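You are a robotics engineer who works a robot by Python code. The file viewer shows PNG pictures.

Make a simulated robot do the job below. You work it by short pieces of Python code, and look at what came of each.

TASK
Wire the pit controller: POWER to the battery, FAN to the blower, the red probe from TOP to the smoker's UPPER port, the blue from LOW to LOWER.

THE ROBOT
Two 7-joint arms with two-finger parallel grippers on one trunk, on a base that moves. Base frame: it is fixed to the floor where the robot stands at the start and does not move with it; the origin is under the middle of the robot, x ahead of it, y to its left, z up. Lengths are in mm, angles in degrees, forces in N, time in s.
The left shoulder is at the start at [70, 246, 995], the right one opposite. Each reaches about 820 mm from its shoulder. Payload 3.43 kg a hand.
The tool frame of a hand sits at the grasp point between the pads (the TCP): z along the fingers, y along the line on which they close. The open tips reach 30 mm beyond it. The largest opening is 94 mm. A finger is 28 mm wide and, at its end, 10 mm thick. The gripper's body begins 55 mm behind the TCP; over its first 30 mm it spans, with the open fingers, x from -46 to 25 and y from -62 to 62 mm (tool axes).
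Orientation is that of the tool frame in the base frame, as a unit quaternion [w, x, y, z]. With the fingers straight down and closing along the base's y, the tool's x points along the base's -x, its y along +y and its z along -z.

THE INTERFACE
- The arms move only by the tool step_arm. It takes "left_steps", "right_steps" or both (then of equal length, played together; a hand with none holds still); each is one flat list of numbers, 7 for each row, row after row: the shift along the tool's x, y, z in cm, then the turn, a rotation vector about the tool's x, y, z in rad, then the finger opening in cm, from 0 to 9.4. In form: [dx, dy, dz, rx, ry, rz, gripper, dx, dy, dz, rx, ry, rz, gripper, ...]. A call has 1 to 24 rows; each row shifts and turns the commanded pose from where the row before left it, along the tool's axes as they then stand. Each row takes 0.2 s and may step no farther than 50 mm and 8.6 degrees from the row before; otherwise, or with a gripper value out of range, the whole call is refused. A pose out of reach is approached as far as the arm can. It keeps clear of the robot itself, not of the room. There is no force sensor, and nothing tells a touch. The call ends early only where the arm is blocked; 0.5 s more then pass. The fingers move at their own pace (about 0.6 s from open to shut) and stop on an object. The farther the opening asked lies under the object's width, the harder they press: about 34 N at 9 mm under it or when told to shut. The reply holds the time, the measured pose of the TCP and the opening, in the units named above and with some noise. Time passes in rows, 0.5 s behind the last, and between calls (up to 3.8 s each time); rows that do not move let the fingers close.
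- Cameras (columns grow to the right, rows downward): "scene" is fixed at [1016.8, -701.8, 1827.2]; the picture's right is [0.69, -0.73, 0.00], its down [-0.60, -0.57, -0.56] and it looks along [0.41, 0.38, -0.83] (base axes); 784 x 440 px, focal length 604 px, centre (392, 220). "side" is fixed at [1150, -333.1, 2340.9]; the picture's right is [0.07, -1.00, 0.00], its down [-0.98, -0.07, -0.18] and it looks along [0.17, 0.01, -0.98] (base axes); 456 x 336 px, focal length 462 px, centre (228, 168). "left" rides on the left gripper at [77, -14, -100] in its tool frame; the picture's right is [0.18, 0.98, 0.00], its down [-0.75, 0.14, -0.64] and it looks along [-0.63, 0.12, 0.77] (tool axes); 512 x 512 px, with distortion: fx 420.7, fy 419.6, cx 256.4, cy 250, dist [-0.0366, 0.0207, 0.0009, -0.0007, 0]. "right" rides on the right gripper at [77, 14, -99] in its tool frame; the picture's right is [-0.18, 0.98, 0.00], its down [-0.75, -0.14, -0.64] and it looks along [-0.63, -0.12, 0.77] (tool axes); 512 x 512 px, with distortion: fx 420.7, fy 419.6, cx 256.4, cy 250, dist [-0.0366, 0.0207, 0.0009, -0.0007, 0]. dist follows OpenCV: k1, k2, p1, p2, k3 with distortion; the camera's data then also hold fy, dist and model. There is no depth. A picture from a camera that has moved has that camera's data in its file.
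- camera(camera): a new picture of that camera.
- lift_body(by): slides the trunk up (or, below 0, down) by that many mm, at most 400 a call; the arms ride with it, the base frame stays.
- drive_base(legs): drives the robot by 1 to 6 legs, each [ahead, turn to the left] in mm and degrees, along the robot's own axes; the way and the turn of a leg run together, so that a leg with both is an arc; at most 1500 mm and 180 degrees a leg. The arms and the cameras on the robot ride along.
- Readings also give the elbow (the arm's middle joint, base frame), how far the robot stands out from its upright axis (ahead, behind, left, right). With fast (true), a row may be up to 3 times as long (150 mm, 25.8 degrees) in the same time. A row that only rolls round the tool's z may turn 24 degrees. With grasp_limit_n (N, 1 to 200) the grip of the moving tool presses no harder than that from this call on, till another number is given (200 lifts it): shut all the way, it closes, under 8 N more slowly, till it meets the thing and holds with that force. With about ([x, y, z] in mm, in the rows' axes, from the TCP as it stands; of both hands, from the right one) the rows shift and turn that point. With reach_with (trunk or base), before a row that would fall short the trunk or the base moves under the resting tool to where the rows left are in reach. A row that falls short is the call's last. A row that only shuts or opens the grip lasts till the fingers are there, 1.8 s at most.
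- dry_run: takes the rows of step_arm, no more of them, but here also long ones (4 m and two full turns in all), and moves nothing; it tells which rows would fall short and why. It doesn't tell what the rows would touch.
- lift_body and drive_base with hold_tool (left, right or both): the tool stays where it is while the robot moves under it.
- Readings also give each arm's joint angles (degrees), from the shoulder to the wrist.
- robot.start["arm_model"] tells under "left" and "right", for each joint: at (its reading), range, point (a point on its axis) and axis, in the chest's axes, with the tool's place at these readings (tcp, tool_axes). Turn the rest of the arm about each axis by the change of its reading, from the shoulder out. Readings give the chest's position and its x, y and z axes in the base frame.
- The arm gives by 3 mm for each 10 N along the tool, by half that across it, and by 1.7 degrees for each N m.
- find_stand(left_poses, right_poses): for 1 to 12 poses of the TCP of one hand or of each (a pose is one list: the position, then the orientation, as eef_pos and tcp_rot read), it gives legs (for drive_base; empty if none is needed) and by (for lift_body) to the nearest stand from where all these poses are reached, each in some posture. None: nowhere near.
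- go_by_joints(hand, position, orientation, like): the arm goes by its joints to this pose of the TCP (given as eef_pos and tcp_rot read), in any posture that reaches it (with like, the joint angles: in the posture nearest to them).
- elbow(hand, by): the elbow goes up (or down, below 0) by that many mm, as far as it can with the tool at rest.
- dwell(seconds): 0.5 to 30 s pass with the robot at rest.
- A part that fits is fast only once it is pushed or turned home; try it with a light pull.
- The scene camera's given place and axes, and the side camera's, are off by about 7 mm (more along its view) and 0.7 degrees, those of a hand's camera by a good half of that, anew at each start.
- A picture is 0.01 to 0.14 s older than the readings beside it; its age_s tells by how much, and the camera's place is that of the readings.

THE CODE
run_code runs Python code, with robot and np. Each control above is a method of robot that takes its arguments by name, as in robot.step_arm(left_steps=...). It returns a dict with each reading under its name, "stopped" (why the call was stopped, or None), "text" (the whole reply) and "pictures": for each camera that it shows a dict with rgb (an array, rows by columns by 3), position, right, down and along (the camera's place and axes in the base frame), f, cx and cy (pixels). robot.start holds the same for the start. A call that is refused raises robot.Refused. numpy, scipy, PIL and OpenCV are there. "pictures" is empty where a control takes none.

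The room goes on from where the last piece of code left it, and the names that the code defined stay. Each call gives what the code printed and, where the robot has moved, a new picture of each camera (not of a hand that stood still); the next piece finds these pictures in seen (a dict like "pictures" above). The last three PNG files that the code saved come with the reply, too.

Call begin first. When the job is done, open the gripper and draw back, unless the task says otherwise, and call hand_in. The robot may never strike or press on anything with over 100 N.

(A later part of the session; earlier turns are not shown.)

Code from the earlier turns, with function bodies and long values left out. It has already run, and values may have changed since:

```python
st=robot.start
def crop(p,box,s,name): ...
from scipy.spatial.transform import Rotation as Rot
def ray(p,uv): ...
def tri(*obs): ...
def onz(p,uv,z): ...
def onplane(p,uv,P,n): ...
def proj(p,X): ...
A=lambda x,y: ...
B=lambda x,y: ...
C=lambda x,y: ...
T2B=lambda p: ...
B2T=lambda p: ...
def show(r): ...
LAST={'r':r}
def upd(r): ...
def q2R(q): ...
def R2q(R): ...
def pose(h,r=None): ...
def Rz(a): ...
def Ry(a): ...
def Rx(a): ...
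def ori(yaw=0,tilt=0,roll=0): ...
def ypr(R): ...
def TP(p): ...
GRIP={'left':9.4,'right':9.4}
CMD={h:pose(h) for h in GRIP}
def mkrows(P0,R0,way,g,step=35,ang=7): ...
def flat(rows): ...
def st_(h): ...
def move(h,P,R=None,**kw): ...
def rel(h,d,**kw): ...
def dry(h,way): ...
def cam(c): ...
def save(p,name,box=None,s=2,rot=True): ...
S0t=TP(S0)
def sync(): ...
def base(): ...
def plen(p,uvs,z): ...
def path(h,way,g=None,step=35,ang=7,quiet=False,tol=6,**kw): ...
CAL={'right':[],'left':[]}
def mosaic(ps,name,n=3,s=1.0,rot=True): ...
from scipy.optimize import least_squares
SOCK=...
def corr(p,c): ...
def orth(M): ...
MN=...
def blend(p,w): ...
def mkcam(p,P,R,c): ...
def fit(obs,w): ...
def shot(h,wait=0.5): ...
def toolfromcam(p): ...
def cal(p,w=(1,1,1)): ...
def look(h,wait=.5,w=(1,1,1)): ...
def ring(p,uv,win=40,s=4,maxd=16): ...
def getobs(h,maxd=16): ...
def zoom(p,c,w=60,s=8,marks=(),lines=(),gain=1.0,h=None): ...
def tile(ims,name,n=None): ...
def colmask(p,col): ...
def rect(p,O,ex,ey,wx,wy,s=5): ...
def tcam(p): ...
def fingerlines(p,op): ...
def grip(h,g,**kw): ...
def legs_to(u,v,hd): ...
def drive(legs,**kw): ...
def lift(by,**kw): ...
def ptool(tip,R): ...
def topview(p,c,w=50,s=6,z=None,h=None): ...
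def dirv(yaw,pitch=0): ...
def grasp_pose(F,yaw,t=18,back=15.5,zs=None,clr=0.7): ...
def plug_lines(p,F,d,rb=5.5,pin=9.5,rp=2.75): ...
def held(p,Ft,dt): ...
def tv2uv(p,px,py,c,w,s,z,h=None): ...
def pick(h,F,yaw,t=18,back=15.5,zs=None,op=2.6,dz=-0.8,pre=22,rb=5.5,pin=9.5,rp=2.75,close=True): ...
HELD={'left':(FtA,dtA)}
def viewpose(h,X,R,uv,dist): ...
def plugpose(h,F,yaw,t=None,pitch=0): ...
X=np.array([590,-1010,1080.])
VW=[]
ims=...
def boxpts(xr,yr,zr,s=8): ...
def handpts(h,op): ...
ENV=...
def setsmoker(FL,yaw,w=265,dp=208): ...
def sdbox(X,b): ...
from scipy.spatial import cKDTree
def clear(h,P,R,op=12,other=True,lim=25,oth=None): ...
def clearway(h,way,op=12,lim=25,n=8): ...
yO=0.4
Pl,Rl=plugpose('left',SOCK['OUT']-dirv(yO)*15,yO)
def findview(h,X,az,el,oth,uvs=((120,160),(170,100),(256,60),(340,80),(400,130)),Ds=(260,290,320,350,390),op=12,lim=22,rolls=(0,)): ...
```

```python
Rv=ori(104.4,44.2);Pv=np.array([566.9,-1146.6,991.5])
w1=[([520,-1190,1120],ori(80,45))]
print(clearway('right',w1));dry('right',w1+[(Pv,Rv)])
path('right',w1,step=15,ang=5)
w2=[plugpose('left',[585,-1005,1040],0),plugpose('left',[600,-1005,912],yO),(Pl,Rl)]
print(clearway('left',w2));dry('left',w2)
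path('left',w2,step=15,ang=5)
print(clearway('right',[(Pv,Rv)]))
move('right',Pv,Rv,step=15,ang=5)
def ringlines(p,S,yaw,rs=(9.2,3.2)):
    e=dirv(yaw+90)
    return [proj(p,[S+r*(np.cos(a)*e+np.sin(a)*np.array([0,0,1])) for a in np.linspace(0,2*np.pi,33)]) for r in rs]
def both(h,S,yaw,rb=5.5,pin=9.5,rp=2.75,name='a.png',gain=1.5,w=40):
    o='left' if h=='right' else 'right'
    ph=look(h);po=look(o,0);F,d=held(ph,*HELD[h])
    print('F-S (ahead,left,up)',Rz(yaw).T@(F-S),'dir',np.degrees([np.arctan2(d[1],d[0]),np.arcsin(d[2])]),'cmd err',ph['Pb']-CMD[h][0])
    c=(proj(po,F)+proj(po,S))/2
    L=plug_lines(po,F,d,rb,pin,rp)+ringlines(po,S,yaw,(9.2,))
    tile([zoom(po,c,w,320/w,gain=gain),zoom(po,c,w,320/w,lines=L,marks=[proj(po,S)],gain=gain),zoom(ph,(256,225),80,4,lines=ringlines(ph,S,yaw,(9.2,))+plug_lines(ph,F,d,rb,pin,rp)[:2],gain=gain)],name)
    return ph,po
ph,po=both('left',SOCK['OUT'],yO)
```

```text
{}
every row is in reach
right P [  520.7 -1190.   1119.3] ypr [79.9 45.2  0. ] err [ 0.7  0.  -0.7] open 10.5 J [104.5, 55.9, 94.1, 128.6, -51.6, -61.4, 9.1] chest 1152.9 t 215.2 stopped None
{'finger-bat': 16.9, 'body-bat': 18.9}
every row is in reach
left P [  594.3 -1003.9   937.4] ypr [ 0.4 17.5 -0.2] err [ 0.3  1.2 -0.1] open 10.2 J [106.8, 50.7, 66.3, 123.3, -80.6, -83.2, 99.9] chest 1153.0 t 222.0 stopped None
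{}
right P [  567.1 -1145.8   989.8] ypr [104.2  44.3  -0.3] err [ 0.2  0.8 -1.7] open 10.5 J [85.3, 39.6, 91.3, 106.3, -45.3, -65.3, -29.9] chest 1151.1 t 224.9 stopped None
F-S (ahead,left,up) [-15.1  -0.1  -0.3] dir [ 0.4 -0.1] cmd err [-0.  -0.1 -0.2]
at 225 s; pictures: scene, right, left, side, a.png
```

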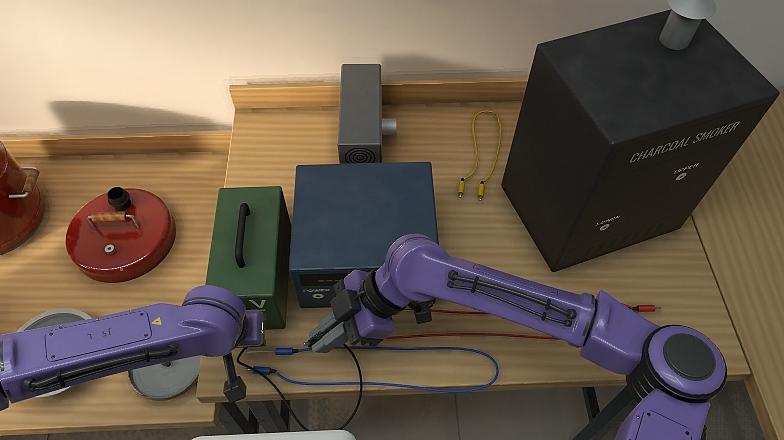

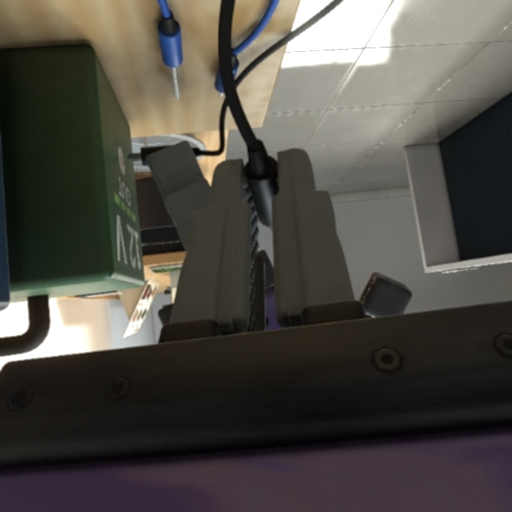

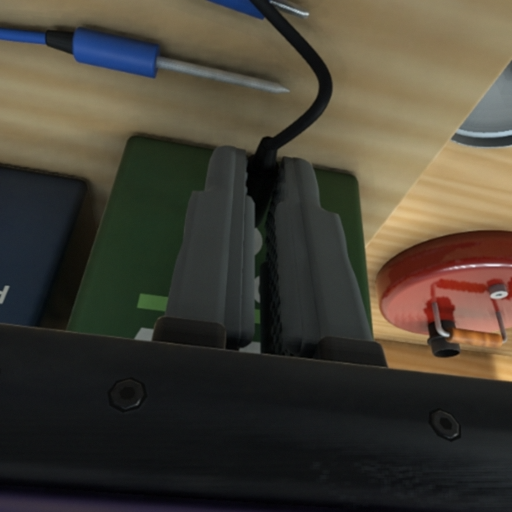

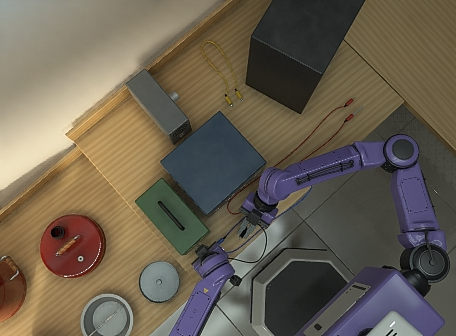

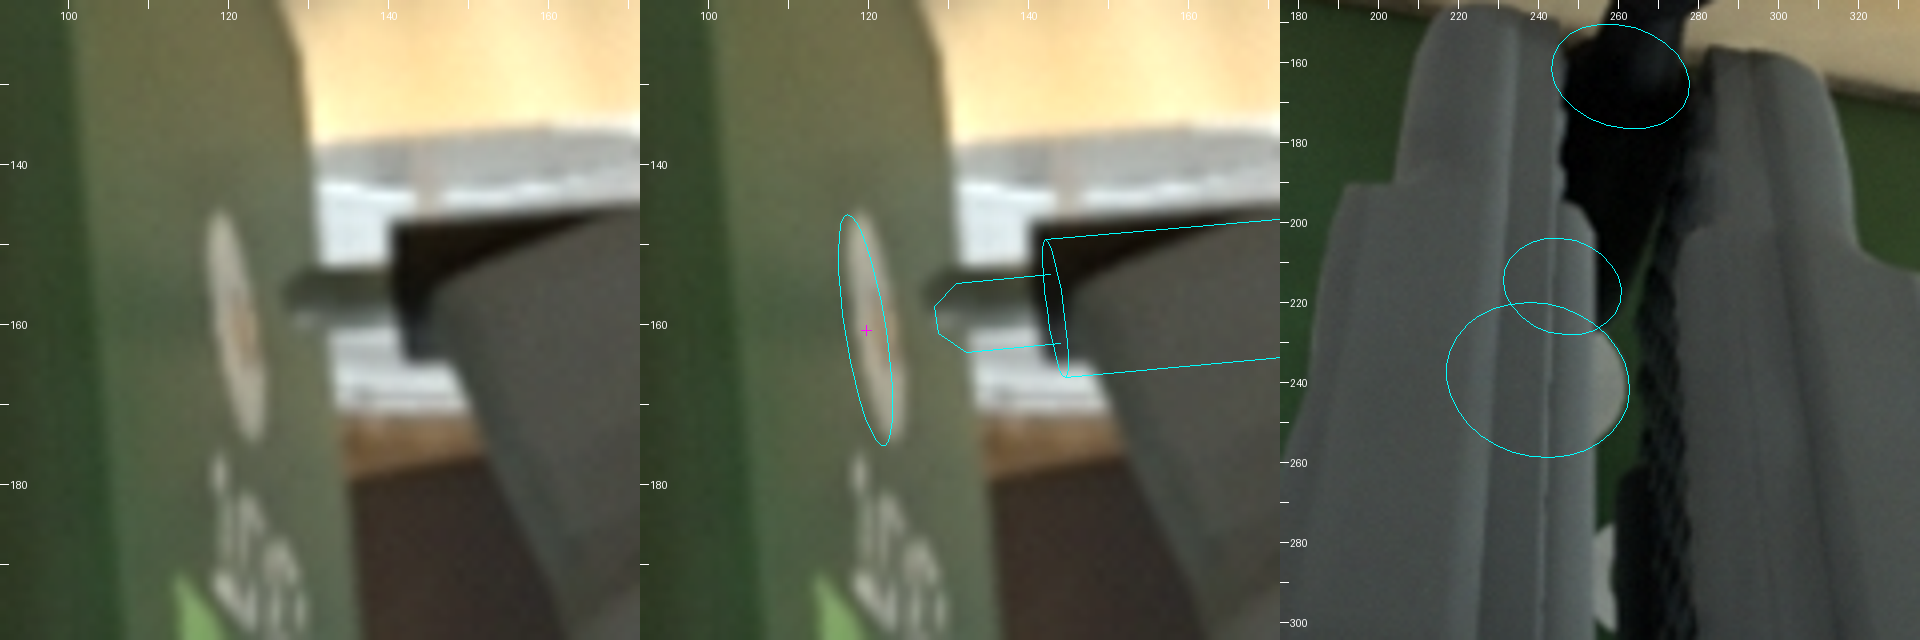

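```python
def adjheld(h,dw):
    Ft,dt=HELD[h];HELD[h]=(Ft+CMD[h][1].T@np.asarray(dw,float),dt)
adjheld('left',[0.6,0,-1.2])
def toF(h,S,yaw,a,l=0,z=0,pitch=0,**kw):
    F=S+dirv(yaw)*a+dirv(yaw+90)*l+[0,0,z]
    kw.setdefault('step',3);kw.setdefault('tol',12)
    return move(h,*plugpose(h,F,yaw,pitch=pitch),**kw)
toF('left',SOCK['OUT'],yO,-11.5,z=0.2)
ph,po=both('left',SOCK['OUT'],yO)
```

```text
left P [  597.5 -1004.2   938.1] ypr [ 0.6 17.7 -0.2] err [ 0.6  0.8 -0.8] open 10.2 J [107.1, 50.5, 66.5, 122.7, -79.9, -83.3, 99.3] chest 1151.1 t 226.2 stopped None
F-S (ahead,left,up) [-11.3  -0.   -0.3] dir [ 0.3 -0.1] cmd err [ 0.2  0.  -0.4]
at 227 s; pictures: scene, side, a.png
```

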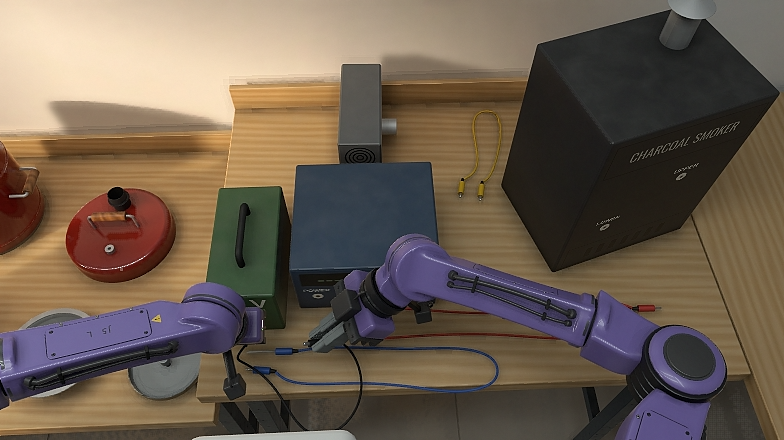

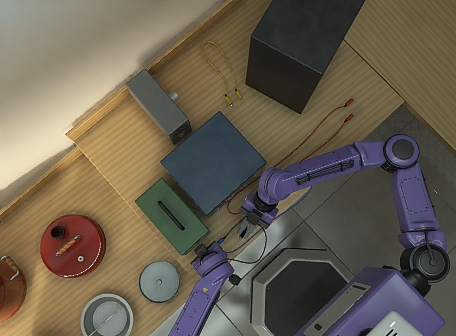

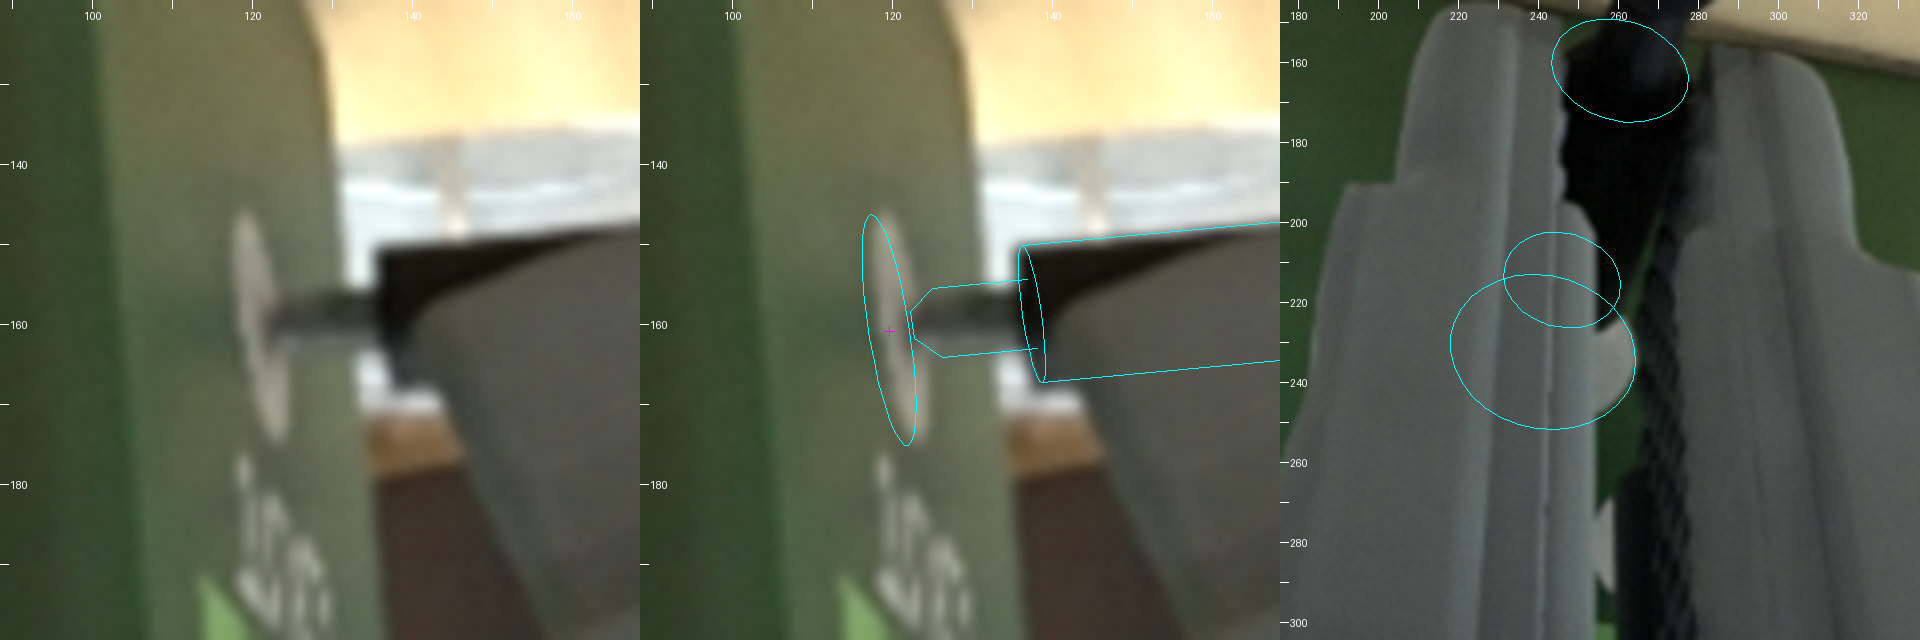

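```python
def pushseq(h,S,yaw,alist,l=0,z=0,rb=5.5,pin=9.5,rp=2.75,name='a.png',gain=1.5,w=35,n=4,pitch=0):
    o='left' if h=='right' else 'right';ims=[]
    for a in alist:
        toF(h,S,yaw,a,l,z,pitch=pitch,step=1.5,quiet=True)
        ph=look(h);po=look(o,0);F,d=held(ph,*HELD[h])
        e=(1.5*ph['Pb']-0.5*CMD[h][0])-CMD[h][0]
        print('cmd',a,'lag (ahead,left,up)',Rz(yaw).T@e,'ypr',ypr(ph['Rb']),'open',LAST['r'][h+'_opening'])
        c=proj(po,S-dirv(yaw)*8)
        ims.append(zoom(po,c,w,230/w,gain=gain,marks=[proj(po,S)]))
    tile(ims,name,min(n,len(ims)));return ph,po
ph,po=pushseq('left',SOCK['OUT'],yO,[-7,-4,-1.5,0.5],z=0.2)
```

```text
cmd -7 lag (ahead,left,up) [-1.8 -0.2  0.1] ypr [ 0.5 17.7 -0.1] open 10.2
cmd -4 lag (ahead,left,up) [-3.  -0.6 -0.4] ypr [ 0.5 17.7 -0.1] open 10.2
cmd -1.5 lag (ahead,left,up) [-5.6 -0.  -0.2] ypr [ 0.4 17.6 -0.1] open 10.2
cmd 0.5 lag (ahead,left,up) [-5.3  0.   0. ] ypr [ 0.4 17.5 -0.1] open 10.3
at 232 s; pictures: scene, left, side, a.png
```

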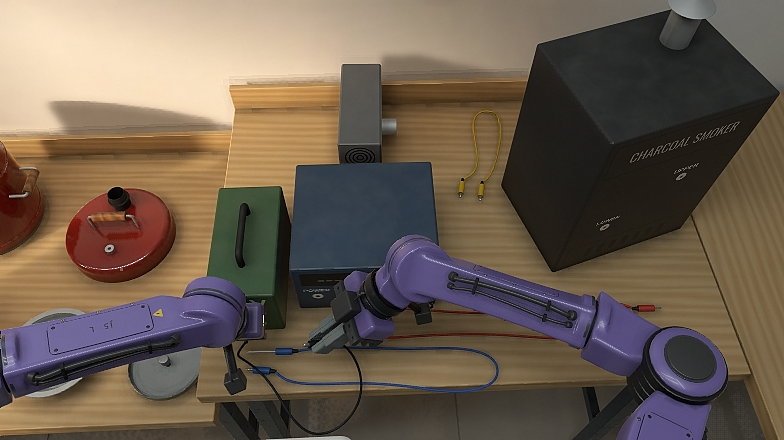

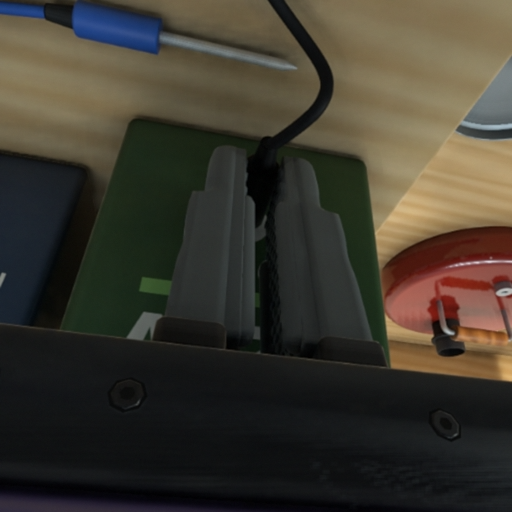

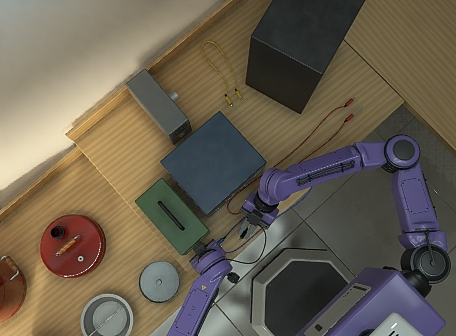

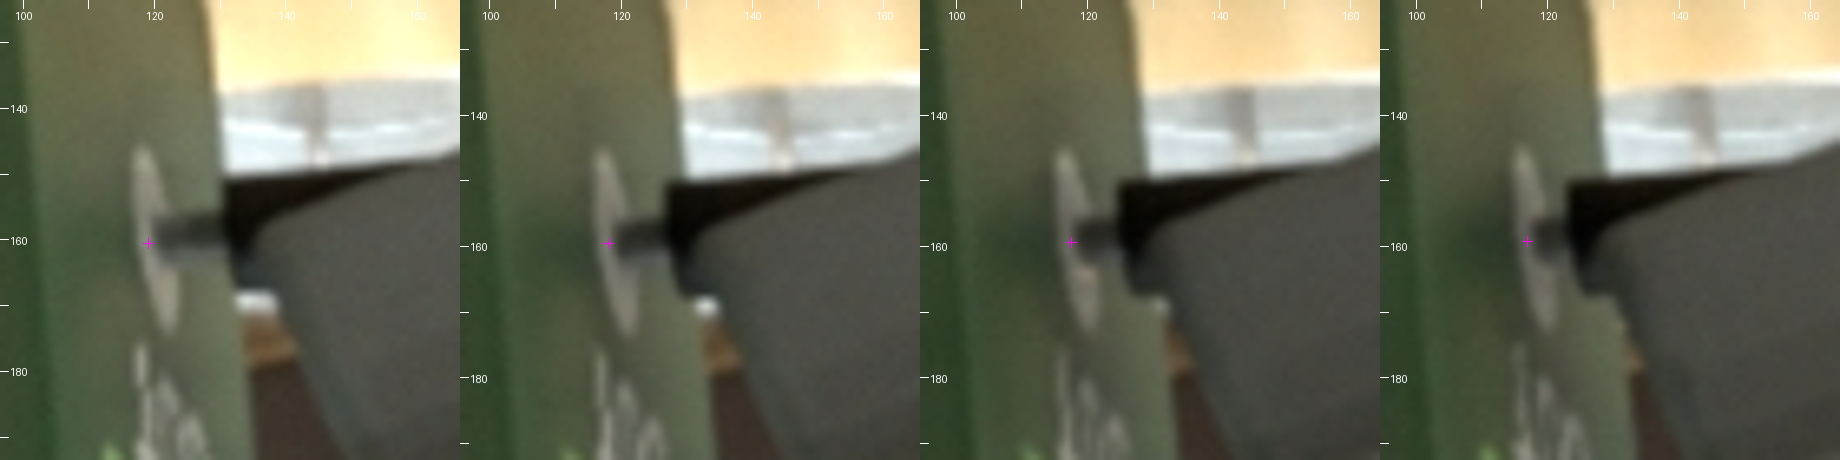

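```python
r=LAST['r'];print(base(),B2T(r['chest position']),r['chest axes']);st_('left');st_('right')
print(po['Pb']-CMD['right'][0],ph['Pb']-CMD['left'][0])
AM=st['arm_model']
def fk(h,J):
    m=AM[h];P=np.array(m['tcp'],float);R=np.array(m['tool_axes'],float).T
    for i in range(6,-1,-1):
        Q=Rot.from_rotvec(np.array(m['axis'][i])/np.linalg.norm(m['axis'][i])*np.radians(J[i]-m['at'][i])).as_matrix()
        p0=np.array(m['point'][i]);P=p0+Q@(P-p0);R=Q@R
    return P,R
for h in GRIP:
    P,R=fk(h,r[h+'_joint angles']);Ca=np.array(r['chest axes']).T
    print(h,B2T(np.array(r['chest position'])+Ca@P),pose(h)[0],CMD[h][0])
```

```text
[  128.2 -1158.7     0.1] [  126.2 -1162.1  1150.6] [[0.6987, 0.7155, 0.0021], [-0.7155, 0.6987, 0.0], [-0.0014, -0.0015, 1.0]]
left P [  603.6 -1004.1   939.2] ypr [ 0.3 17.3 -0.2] err [-5.3  0.8  0.3] open 10.3 J [107.0, 49.5, 66.6, 120.6, -78.7, -82.9, 97.7] chest 1150.6 t 231.6 stopped None
right P [  564.3 -1146.4   991.1] ypr [104.4  44.4  -0.4] err [-2.6  0.2 -0.4] open 10.5 J [85.3, 39.5, 91.3, 106.2, -45.1, -65.4, -30.1] chest 1150.6 t 231.6 stopped None
[-2.1  0.3 -0.1] [-3.5 -0.   0. ]
left [  603.4 -1005.1   939.1] [  603.6 -1004.1   939.2] [  608.9 -1004.9   938.9]
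right [  565.  -1146.3   991. ] [  564.3 -1146.4   991.1] [  566.9 -1146.6   991.5]
at 232 s; pictures: none, as the robot has not moved
```

```python
ph,po=pushseq('left',SOCK['OUT'],yO,[-2.5,-5.3,-7],z=0.2,w=25)
```

```text
cmd -2.5 lag (ahead,left,up) [-2.8 -0.3  0.1] ypr [ 0.4 17.6 -0.1] open 10.3
cmd -5.3 lag (ahead,left,up) [-0.1 -0.6 -0.5] ypr [ 0.4 18.  -0.1] open 10.3
cmd -7 lag (ahead,left,up) [ 1.5 -0.5 -0.7] ypr [ 0.5 18.  -0.1] open 10.3
at 235 s; pictures: scene, side, a.png
```

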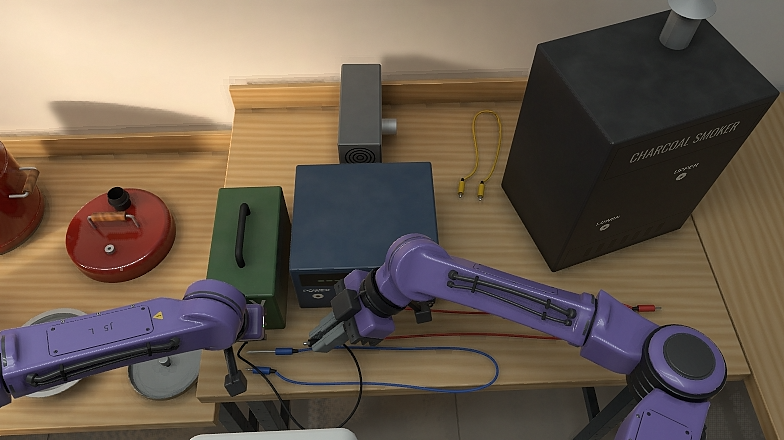

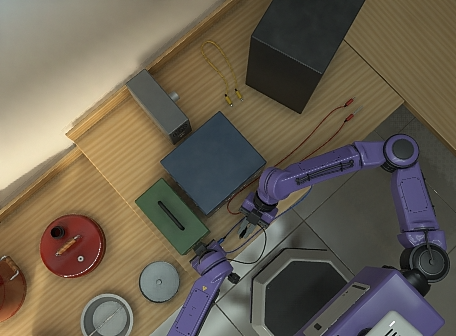

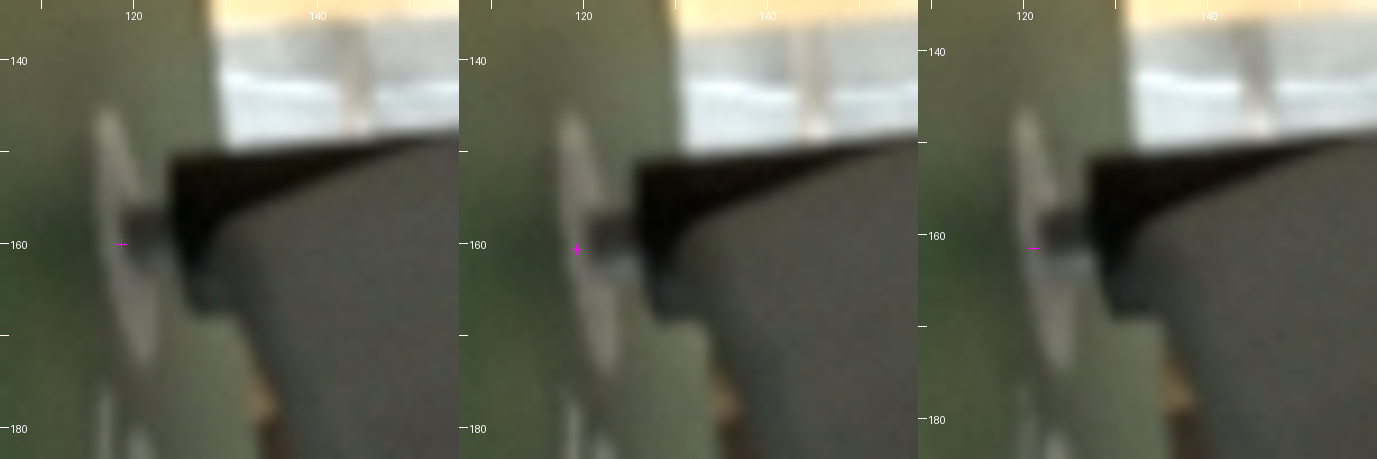

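```python
ph,po=pushseq('left',SOCK['OUT'],yO,[0.5,2,3.5,5],z=0.2,w=25)
```

```text
cmd 0.5 lag (ahead,left,up) [-6.  -0.4 -0.5] ypr [ 0.4 17.5 -0.2] open 10.3
cmd 2 lag (ahead,left,up) [-4.3 -0.1 -0.5] ypr [ 0.5 17.6 -0.1] open 10.3
cmd 3.5 lag (ahead,left,up) [-5.1 -0.4 -0.3] ypr [ 0.4 17.5 -0.2] open 10.3
cmd 5 lag (ahead,left,up) [-6.2  0.   0. ] ypr [ 0.4 17.4 -0.2] open 10.3
at 240 s; pictures: scene, left, side, a.png
```

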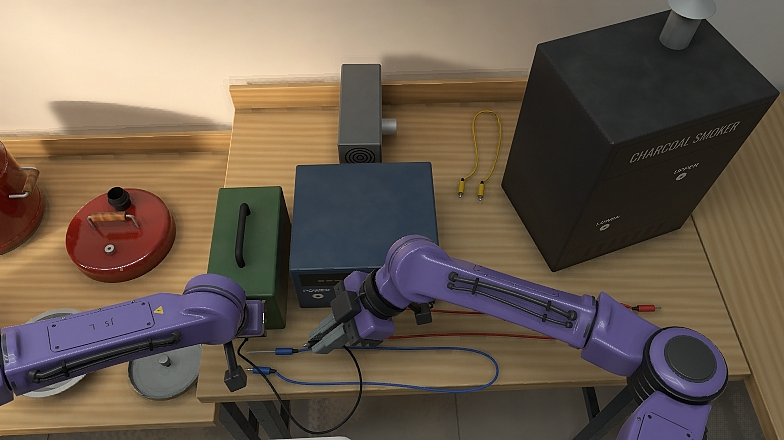

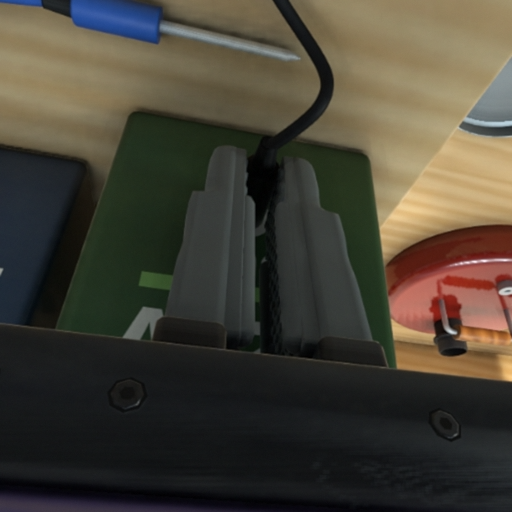

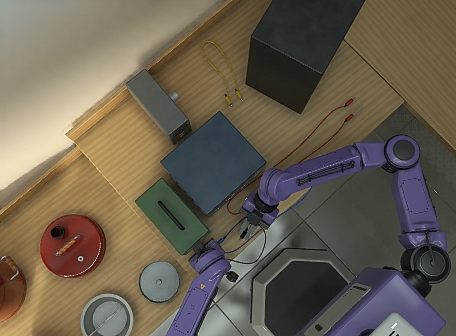

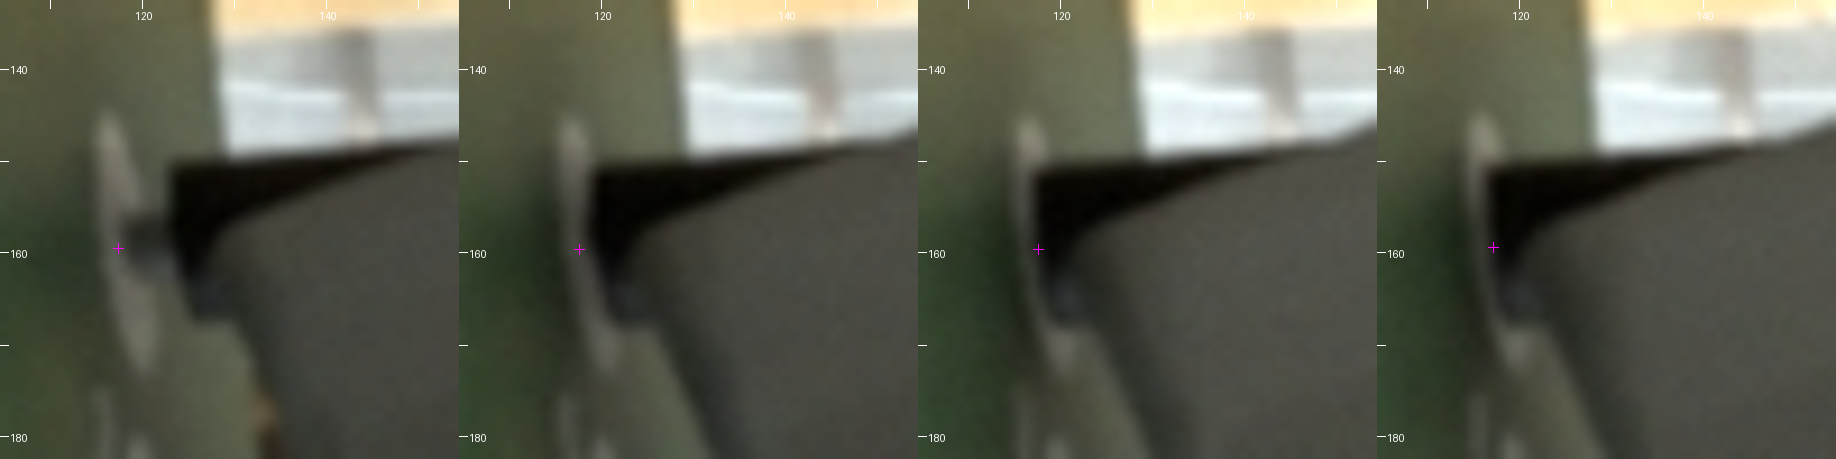

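```python
ph,po=pushseq('left',SOCK['OUT'],yO,[6.2,-1,-3,-1],z=0.2,w=25)
```

```text
cmd 6.2 lag (ahead,left,up) [-7.3  0.1  0.8] ypr [ 0.4 17.4 -0.2] open 10.3
cmd -1 lag (ahead,left,up) [-0.5  0.1 -0.1] ypr [ 0.4 17.9 -0.2] open 10.3
cmd -3 lag (ahead,left,up) [ 1.9 -0.4 -0.8] ypr [ 0.5 18.1 -0.1] open 10.3
cmd -1 lag (ahead,left,up) [-0.8 -0.3 -0. ] ypr [ 0.5 17.9 -0.1] open 10.3
at 245 s; pictures: scene, side, a.png
```

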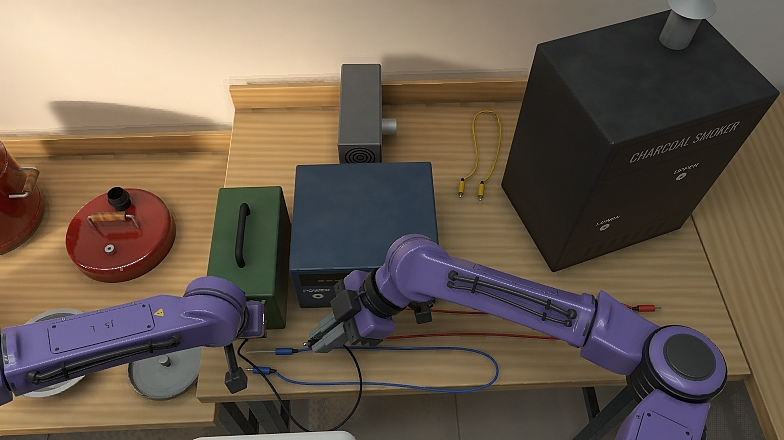

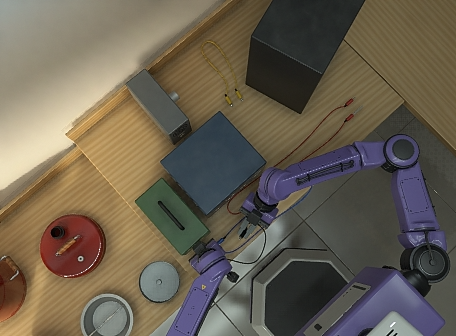

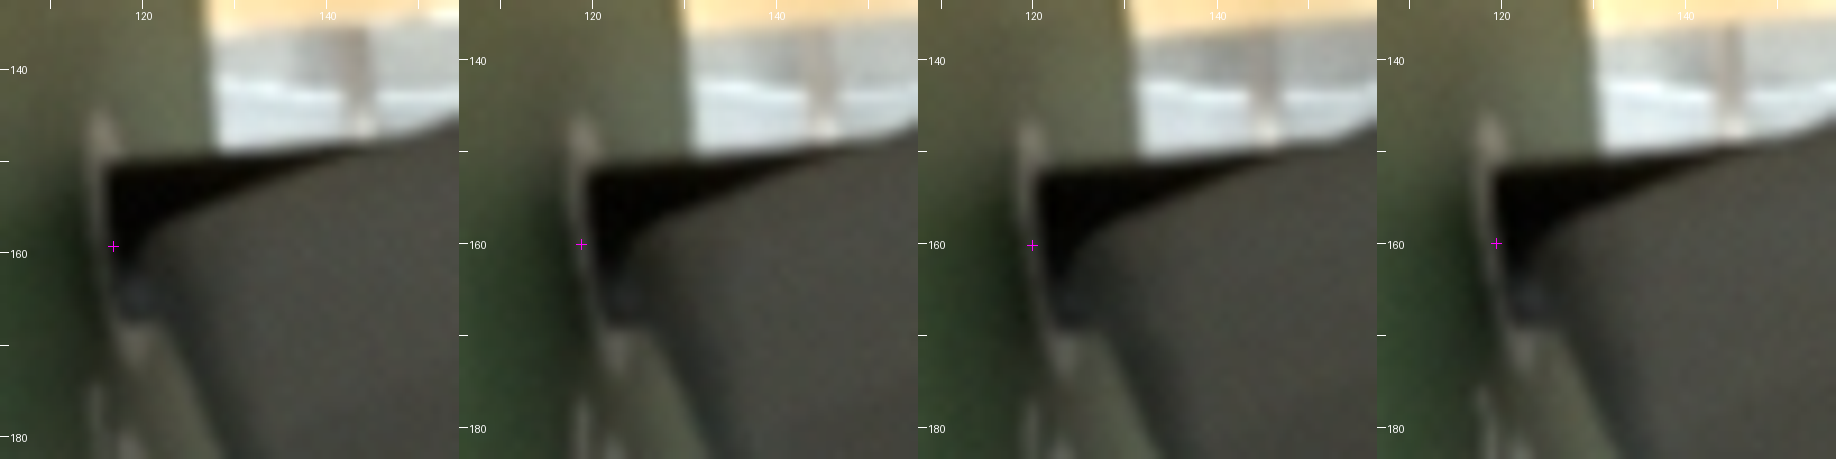

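```python
def release(h,op=2.6,up=45):
    grip(h,op);P,R=CMD[h]
    move(h,P-R[:,2]*up,step=8,quiet=True)
release('left')
pl_=look('left');pr_=look('right',0)
tile([zoom(pr_,(140,155),45,7,gain=1.5),zoom(pl_,(256,150),90,3.5,gain=1.5)],'a.png')
yC=-0.66
S=SOCK['FAN']
Pr,Rr=plugpose('right',S-dirv(yC)*13,yC)
print(clear('right',*plugpose('right',SOCK['POWER'],yC),other=False))
ENV['plugOUT']=([612,-1005,910],[22,6,6],0)
for az,el in((-78,-20),(-75,-25),(-72,-20)):
    print(az,el)
    for r_ in findview('left',S,az,el,(Pr,Rr),uvs=((392,160),(342,100),(256,60),(170,80)),op=26): print('  ',r_)
```

```text
left opening 26.3 None
{'finger-ctl': 1.7, 'body-bat': 1.9, 'body-ctl': 4.0}
-78 -20
   (390, (392, 160), array([  582. , -1042.6,  1027.2]), (np.float64(-102.3), np.float64(44.2), 0))
   (390, (342, 100), array([  599.4, -1044. ,  1042.6]), (np.float64(-93.8), np.float64(51.7), 0))
   (390, (256, 60), array([  624.8, -1039.7,  1049.6]), (np.float64(-81.4), np.float64(55.1), 0))
-75 -25
   (320, (392, 160), array([  587.7, -1119.2,  1017.9]), (np.float64(-100.2), np.float64(38.7), 0))
   (320, (342, 100), array([  605.5, -1121.4,  1033.7]), (np.float64(-91.4), np.float64(46.5), 0))
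   (350, (256, 60), array([  624.7, -1090.1,  1053.7]), (np.float64(-78.5), np.float64(50.1), 0))
   (390, (170, 80), array([  636.4, -1045.1,  1061.6]), (np.float64(-67.3), np.float64(45.7), 0))
-72 -20
   (290, (342, 100), array([  603.8, -1142. ,  1008.4]), (np.float64(-87.8), np.float64(51.7), 0))
   (320, (392, 160), array([  577.6, -1115.6,  1003.3]), (np.float64(-96.3), np.float64(44.2), 0))
   (320, (256, 60), array([  619.9, -1108.2,  1025.6]), (np.float64(-75.4), np.float64(55.1), 0))
at 247 s; pictures: scene, left, side, a.png
```

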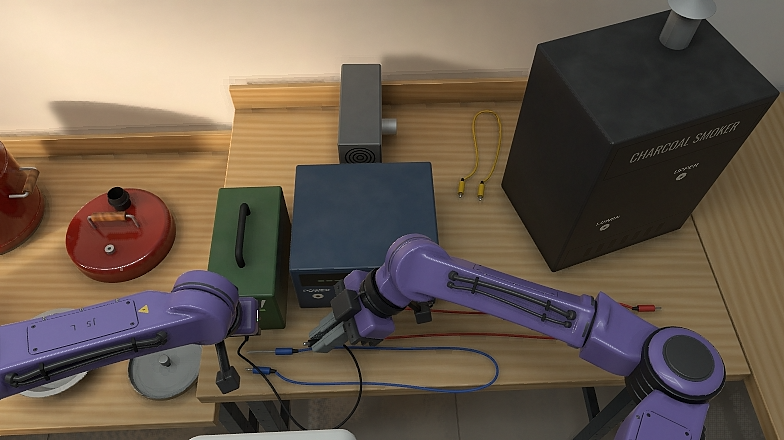

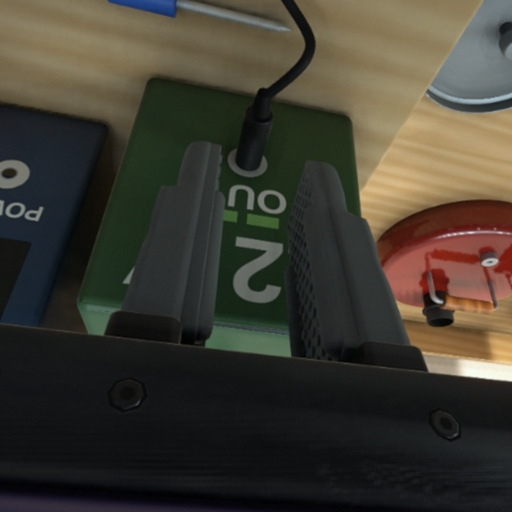

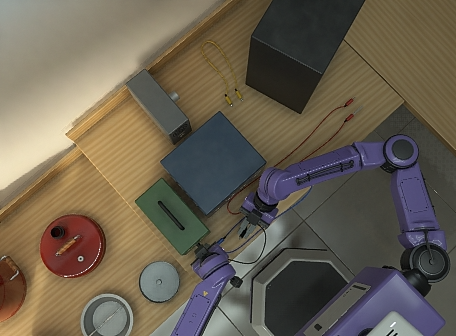

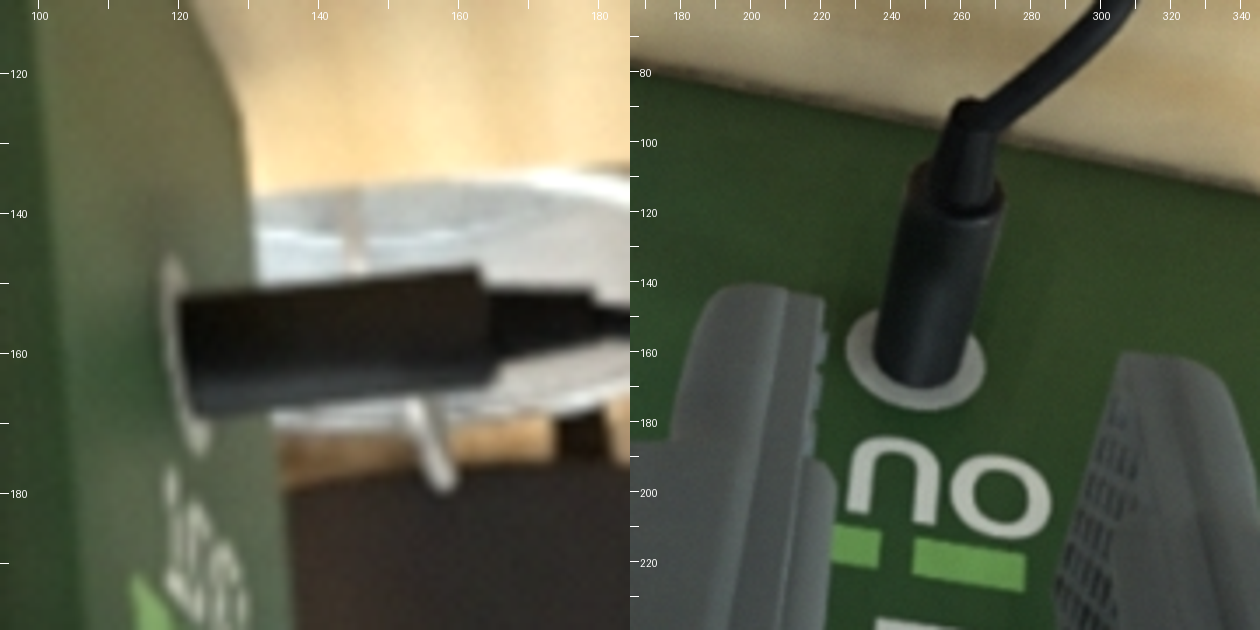

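```python
w=[([570,-990,1060],ori(-30,25))];print(clearway('left',w,26));path('left',w,step=20,quiet=True)
w=[([560,-1220,1000],ori(50,30)),plugpose('right',S-dirv(yC)*45+[0,0,20],yC),(Pr,Rr)]
print(clearway('right',w));dry('right',w);path('right',w,step=15,ang=5)
w=[([585,-1060,1070],ori(-75,35)),([587.7,-1119.2,1017.9],ori(-100.2,38.7))]
print(clearway('left',w,26));dry('left',w);path('left',w,step=20,ang=6)
ph,po=both('right',S,yC,w=32)
```

```text
{'finger-bat': 18.5}
{'finger-ctl': 14.7, 'body-ctl': 11.2}
every row is in reach
right P [  631.9 -1282.5   937. ] ypr [-0.7 18.1 -0. ] err [ 0.1  0.3 -0.4] open 10.5 J [108.0, 38.9, 64.9, 112.4, -77.7, -79.2, 98.6] chest 1151.3 t 255.1 stopped None
{'cam-bat': 24.2}
every row is in reach
left P [  586.5 -1118.7  1017.4] ypr [-100.1   38.9   -0.1] err [-1.2  0.5 -0.5] open 26.3 J [93.3, 47.1, 88.6, 107.5, -40.3, -72.4, -26.5] chest 1148.8 t 258.1 stopped None
F-S (ahead,left,up) [-13.    0.5  -0.9] dir [-0.6 -0. ] cmd err [ 0.   0.5 -0.9]
at 259 s; pictures: scene, right, left, side, a.png
```

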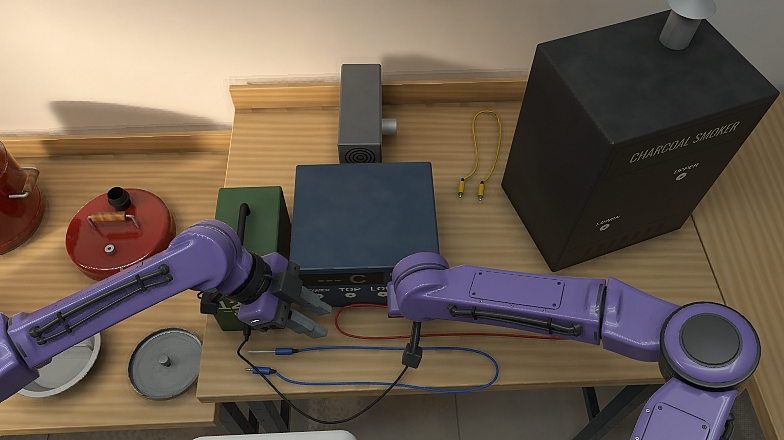

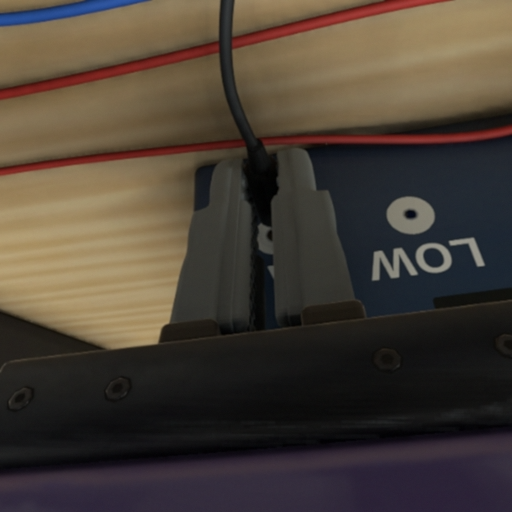

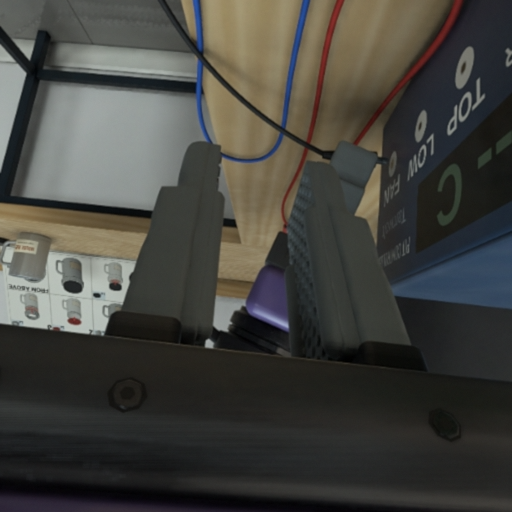

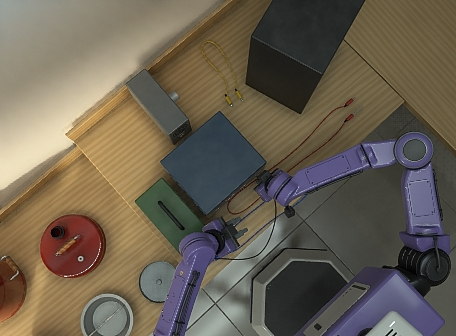

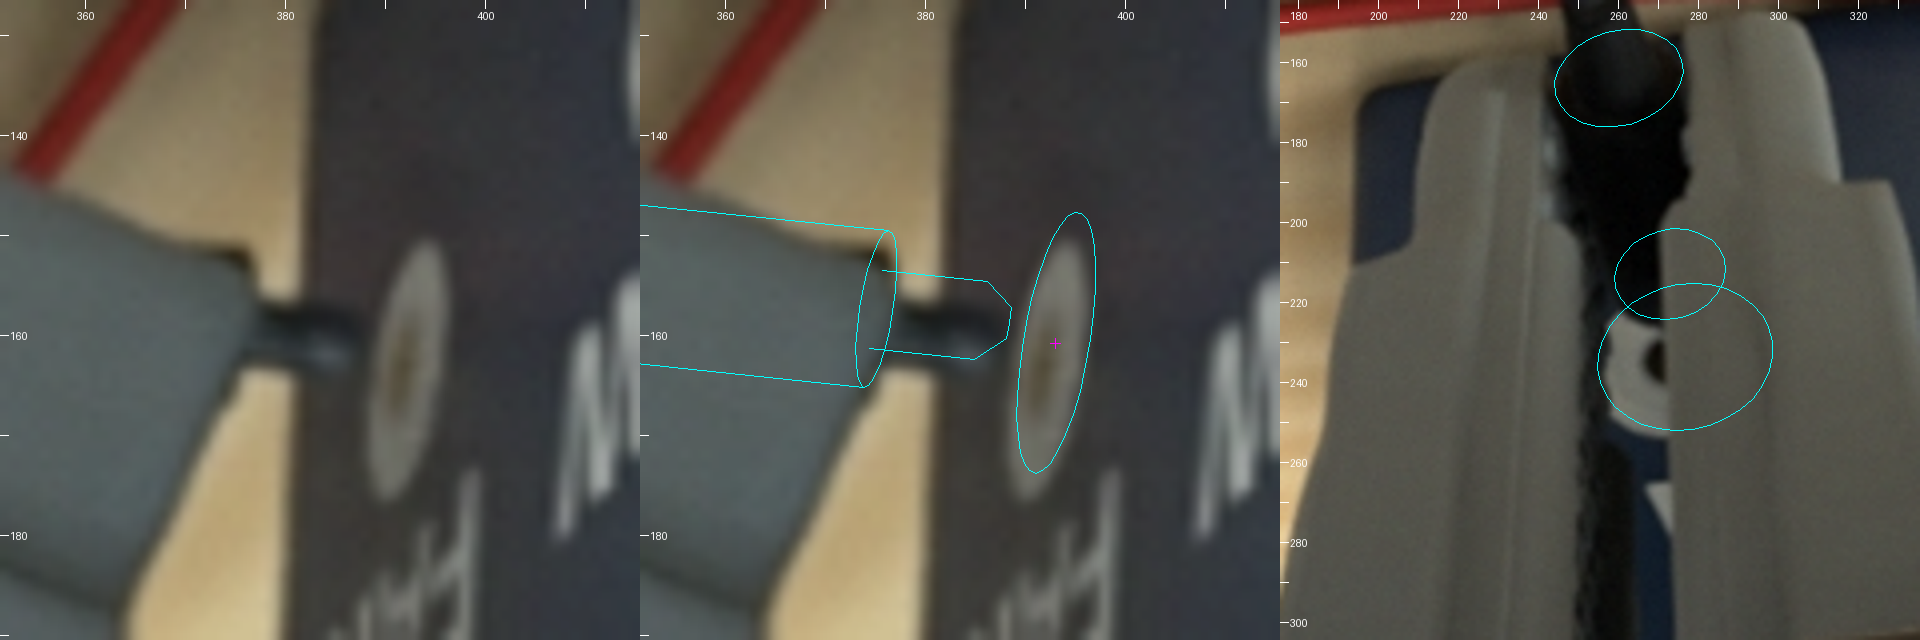

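```python
def ownerr(ph,h,S,yaw,refs):
    F,d=held(ph,*HELD[h]);out=[]
    for k in refs:
        b=ring(ph,proj(ph,SOCK[k]),win=45,maxd=12)
        if b is None: print(k,'not found');continue
        off=onplane(ph,b[0],SOCK[k],dirv(yaw))-SOCK[k];e=Rz(yaw).T@(F-S-off);out.append(e)
        print(k,'ring offset',Rz(yaw).T@off,'-> F-S',e)
    return out
ownerr(ph,'right',S,yC,['LOW'])
S=SOCK['POWER']
Pr,Rr=plugpose('right',S-dirv(yC)*13+[0,0,.6],yC)
for az,el in((-55,-25),(-50,-30),(-55,-45),(-45,-20)):
    print(az,el)
    for r_ in findview('left',S,az,el,(Pr,Rr),uvs=((392,160),(342,100),(256,60),(170,80)),op=26): print('  ',r_)
```

```text
LOW ring offset [ 0.  -0.6  0.9] -> F-S [-13.    1.1  -1.8]
-55 -25
   (320, (392, 160), array([ 538.4, -992.5, 1018. ]), (np.float64(-80.2), np.float64(38.7), 0))
   (350, (342, 100), array([ 540.3, -966.2, 1046.5]), (np.float64(-71.4), np.float64(46.5), 0))
   (350, (256, 60), array([ 563.2, -952.5, 1053.9]), (np.float64(-58.5), np.float64(50.1), 0))
   (350, (170, 80), array([ 579.7, -935.8, 1044.9]), (np.float64(-47.3), np.float64(45.7), 0))
-50 -30
   (350, (392, 160), array([ 516.4, -992.3, 1046.7]), (np.float64(-76.5), np.float64(33.2), 0))
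   (350, (342, 100), array([ 534.6, -988.4, 1062.9]), (np.float64(-67.2), np.float64(41.3), 0))
   (350, (256, 60), array([ 557.5, -973. , 1070.6]), (np.float64(-53.7), np.float64(45.0), 0))
   (350, (170, 80), array([ 572.4, -953.6, 1061.6]), (np.float64(-41.9), np.float64(40.6), 0))
-55 -45
   (390, (392, 160), array([ 530.4, -988.2, 1116. ]), (np.float64(-88.1), np.float64(16.0), 0))
   (390, (170, 80), array([ 598. , -958. , 1132.7]), (np.float64(-45.1), np.float64(25.4), 0))
-45 -20
   (320, (170, 80), array([ 561.2, -967.1, 1016.8]), (np.float64(-37.5), np.float64(50.7), 0))
   (350, (392, 160), array([ 493.5, -991. , 1013.7]), (np.float64(-69.3), np.float64(44.2), 0))
   (350, (342, 100), array([ 508.9, -982.7, 1029.1]), (np.float64(-60.8), np.float64(51.7), 0))
   (350, (256, 60), array([ 527.8, -965.3, 1036. ]), (np.float64(-48.4), np.float64(55.1), 0))
at 259 s; pictures: none, as the robot has not moved
```

```python
w=[([538.4,-992.5,1018.],ori(-80.2,38.7))]
print(clearway('left',w,26));path('left',w,step=20,ang=6)
w=[plugpose('right',SOCK['FAN']-dirv(yC)*25,yC),plugpose('right',S-dirv(yC)*25+[0,0,3],yC),(Pr,Rr)]
print(clearway('right',w));dry('right',w);path('right',w,step=12,ang=5)
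ph,po=both('right',S,yC,w=32);ownerr(ph,'right',S,yC,['TOP']);
```

```text
{}
left P [ 537.9 -993.1 1015.8] ypr [-80.2  38.8   0.2] err [-0.5 -0.6 -2.2] open 26.3 J [95.7, 79.6, 86.5, 129.8, -47.7, -68.0, -17.3] chest 1150.5 t 260.6 stopped None
{'finger-ctl': 14.7, 'body-ctl': 11.5, 'body-bat': 5.6, 'body-other': 38.8}
every row is in reach
right P [  634.1 -1115.8   937. ] ypr [-0.6 17.9  0. ] err [ 0.4  2.4 -1.1] open 10.5 J [103.1, 8.7, 70.4, 91.5, -71.9, -83.0, 109.1] chest 1156.6 t 264.4 stopped None
F-S (ahead,left,up) [-12.8   1.4   0.1] dir [-0.6 -0. ] cmd err [ 0.2  1.4 -0.5]
TOP ring offset [ 0.  -0.6  0.5] -> F-S [-12.8   2.   -0.4]
at 265 s; pictures: scene, right, left, side, a.png
```

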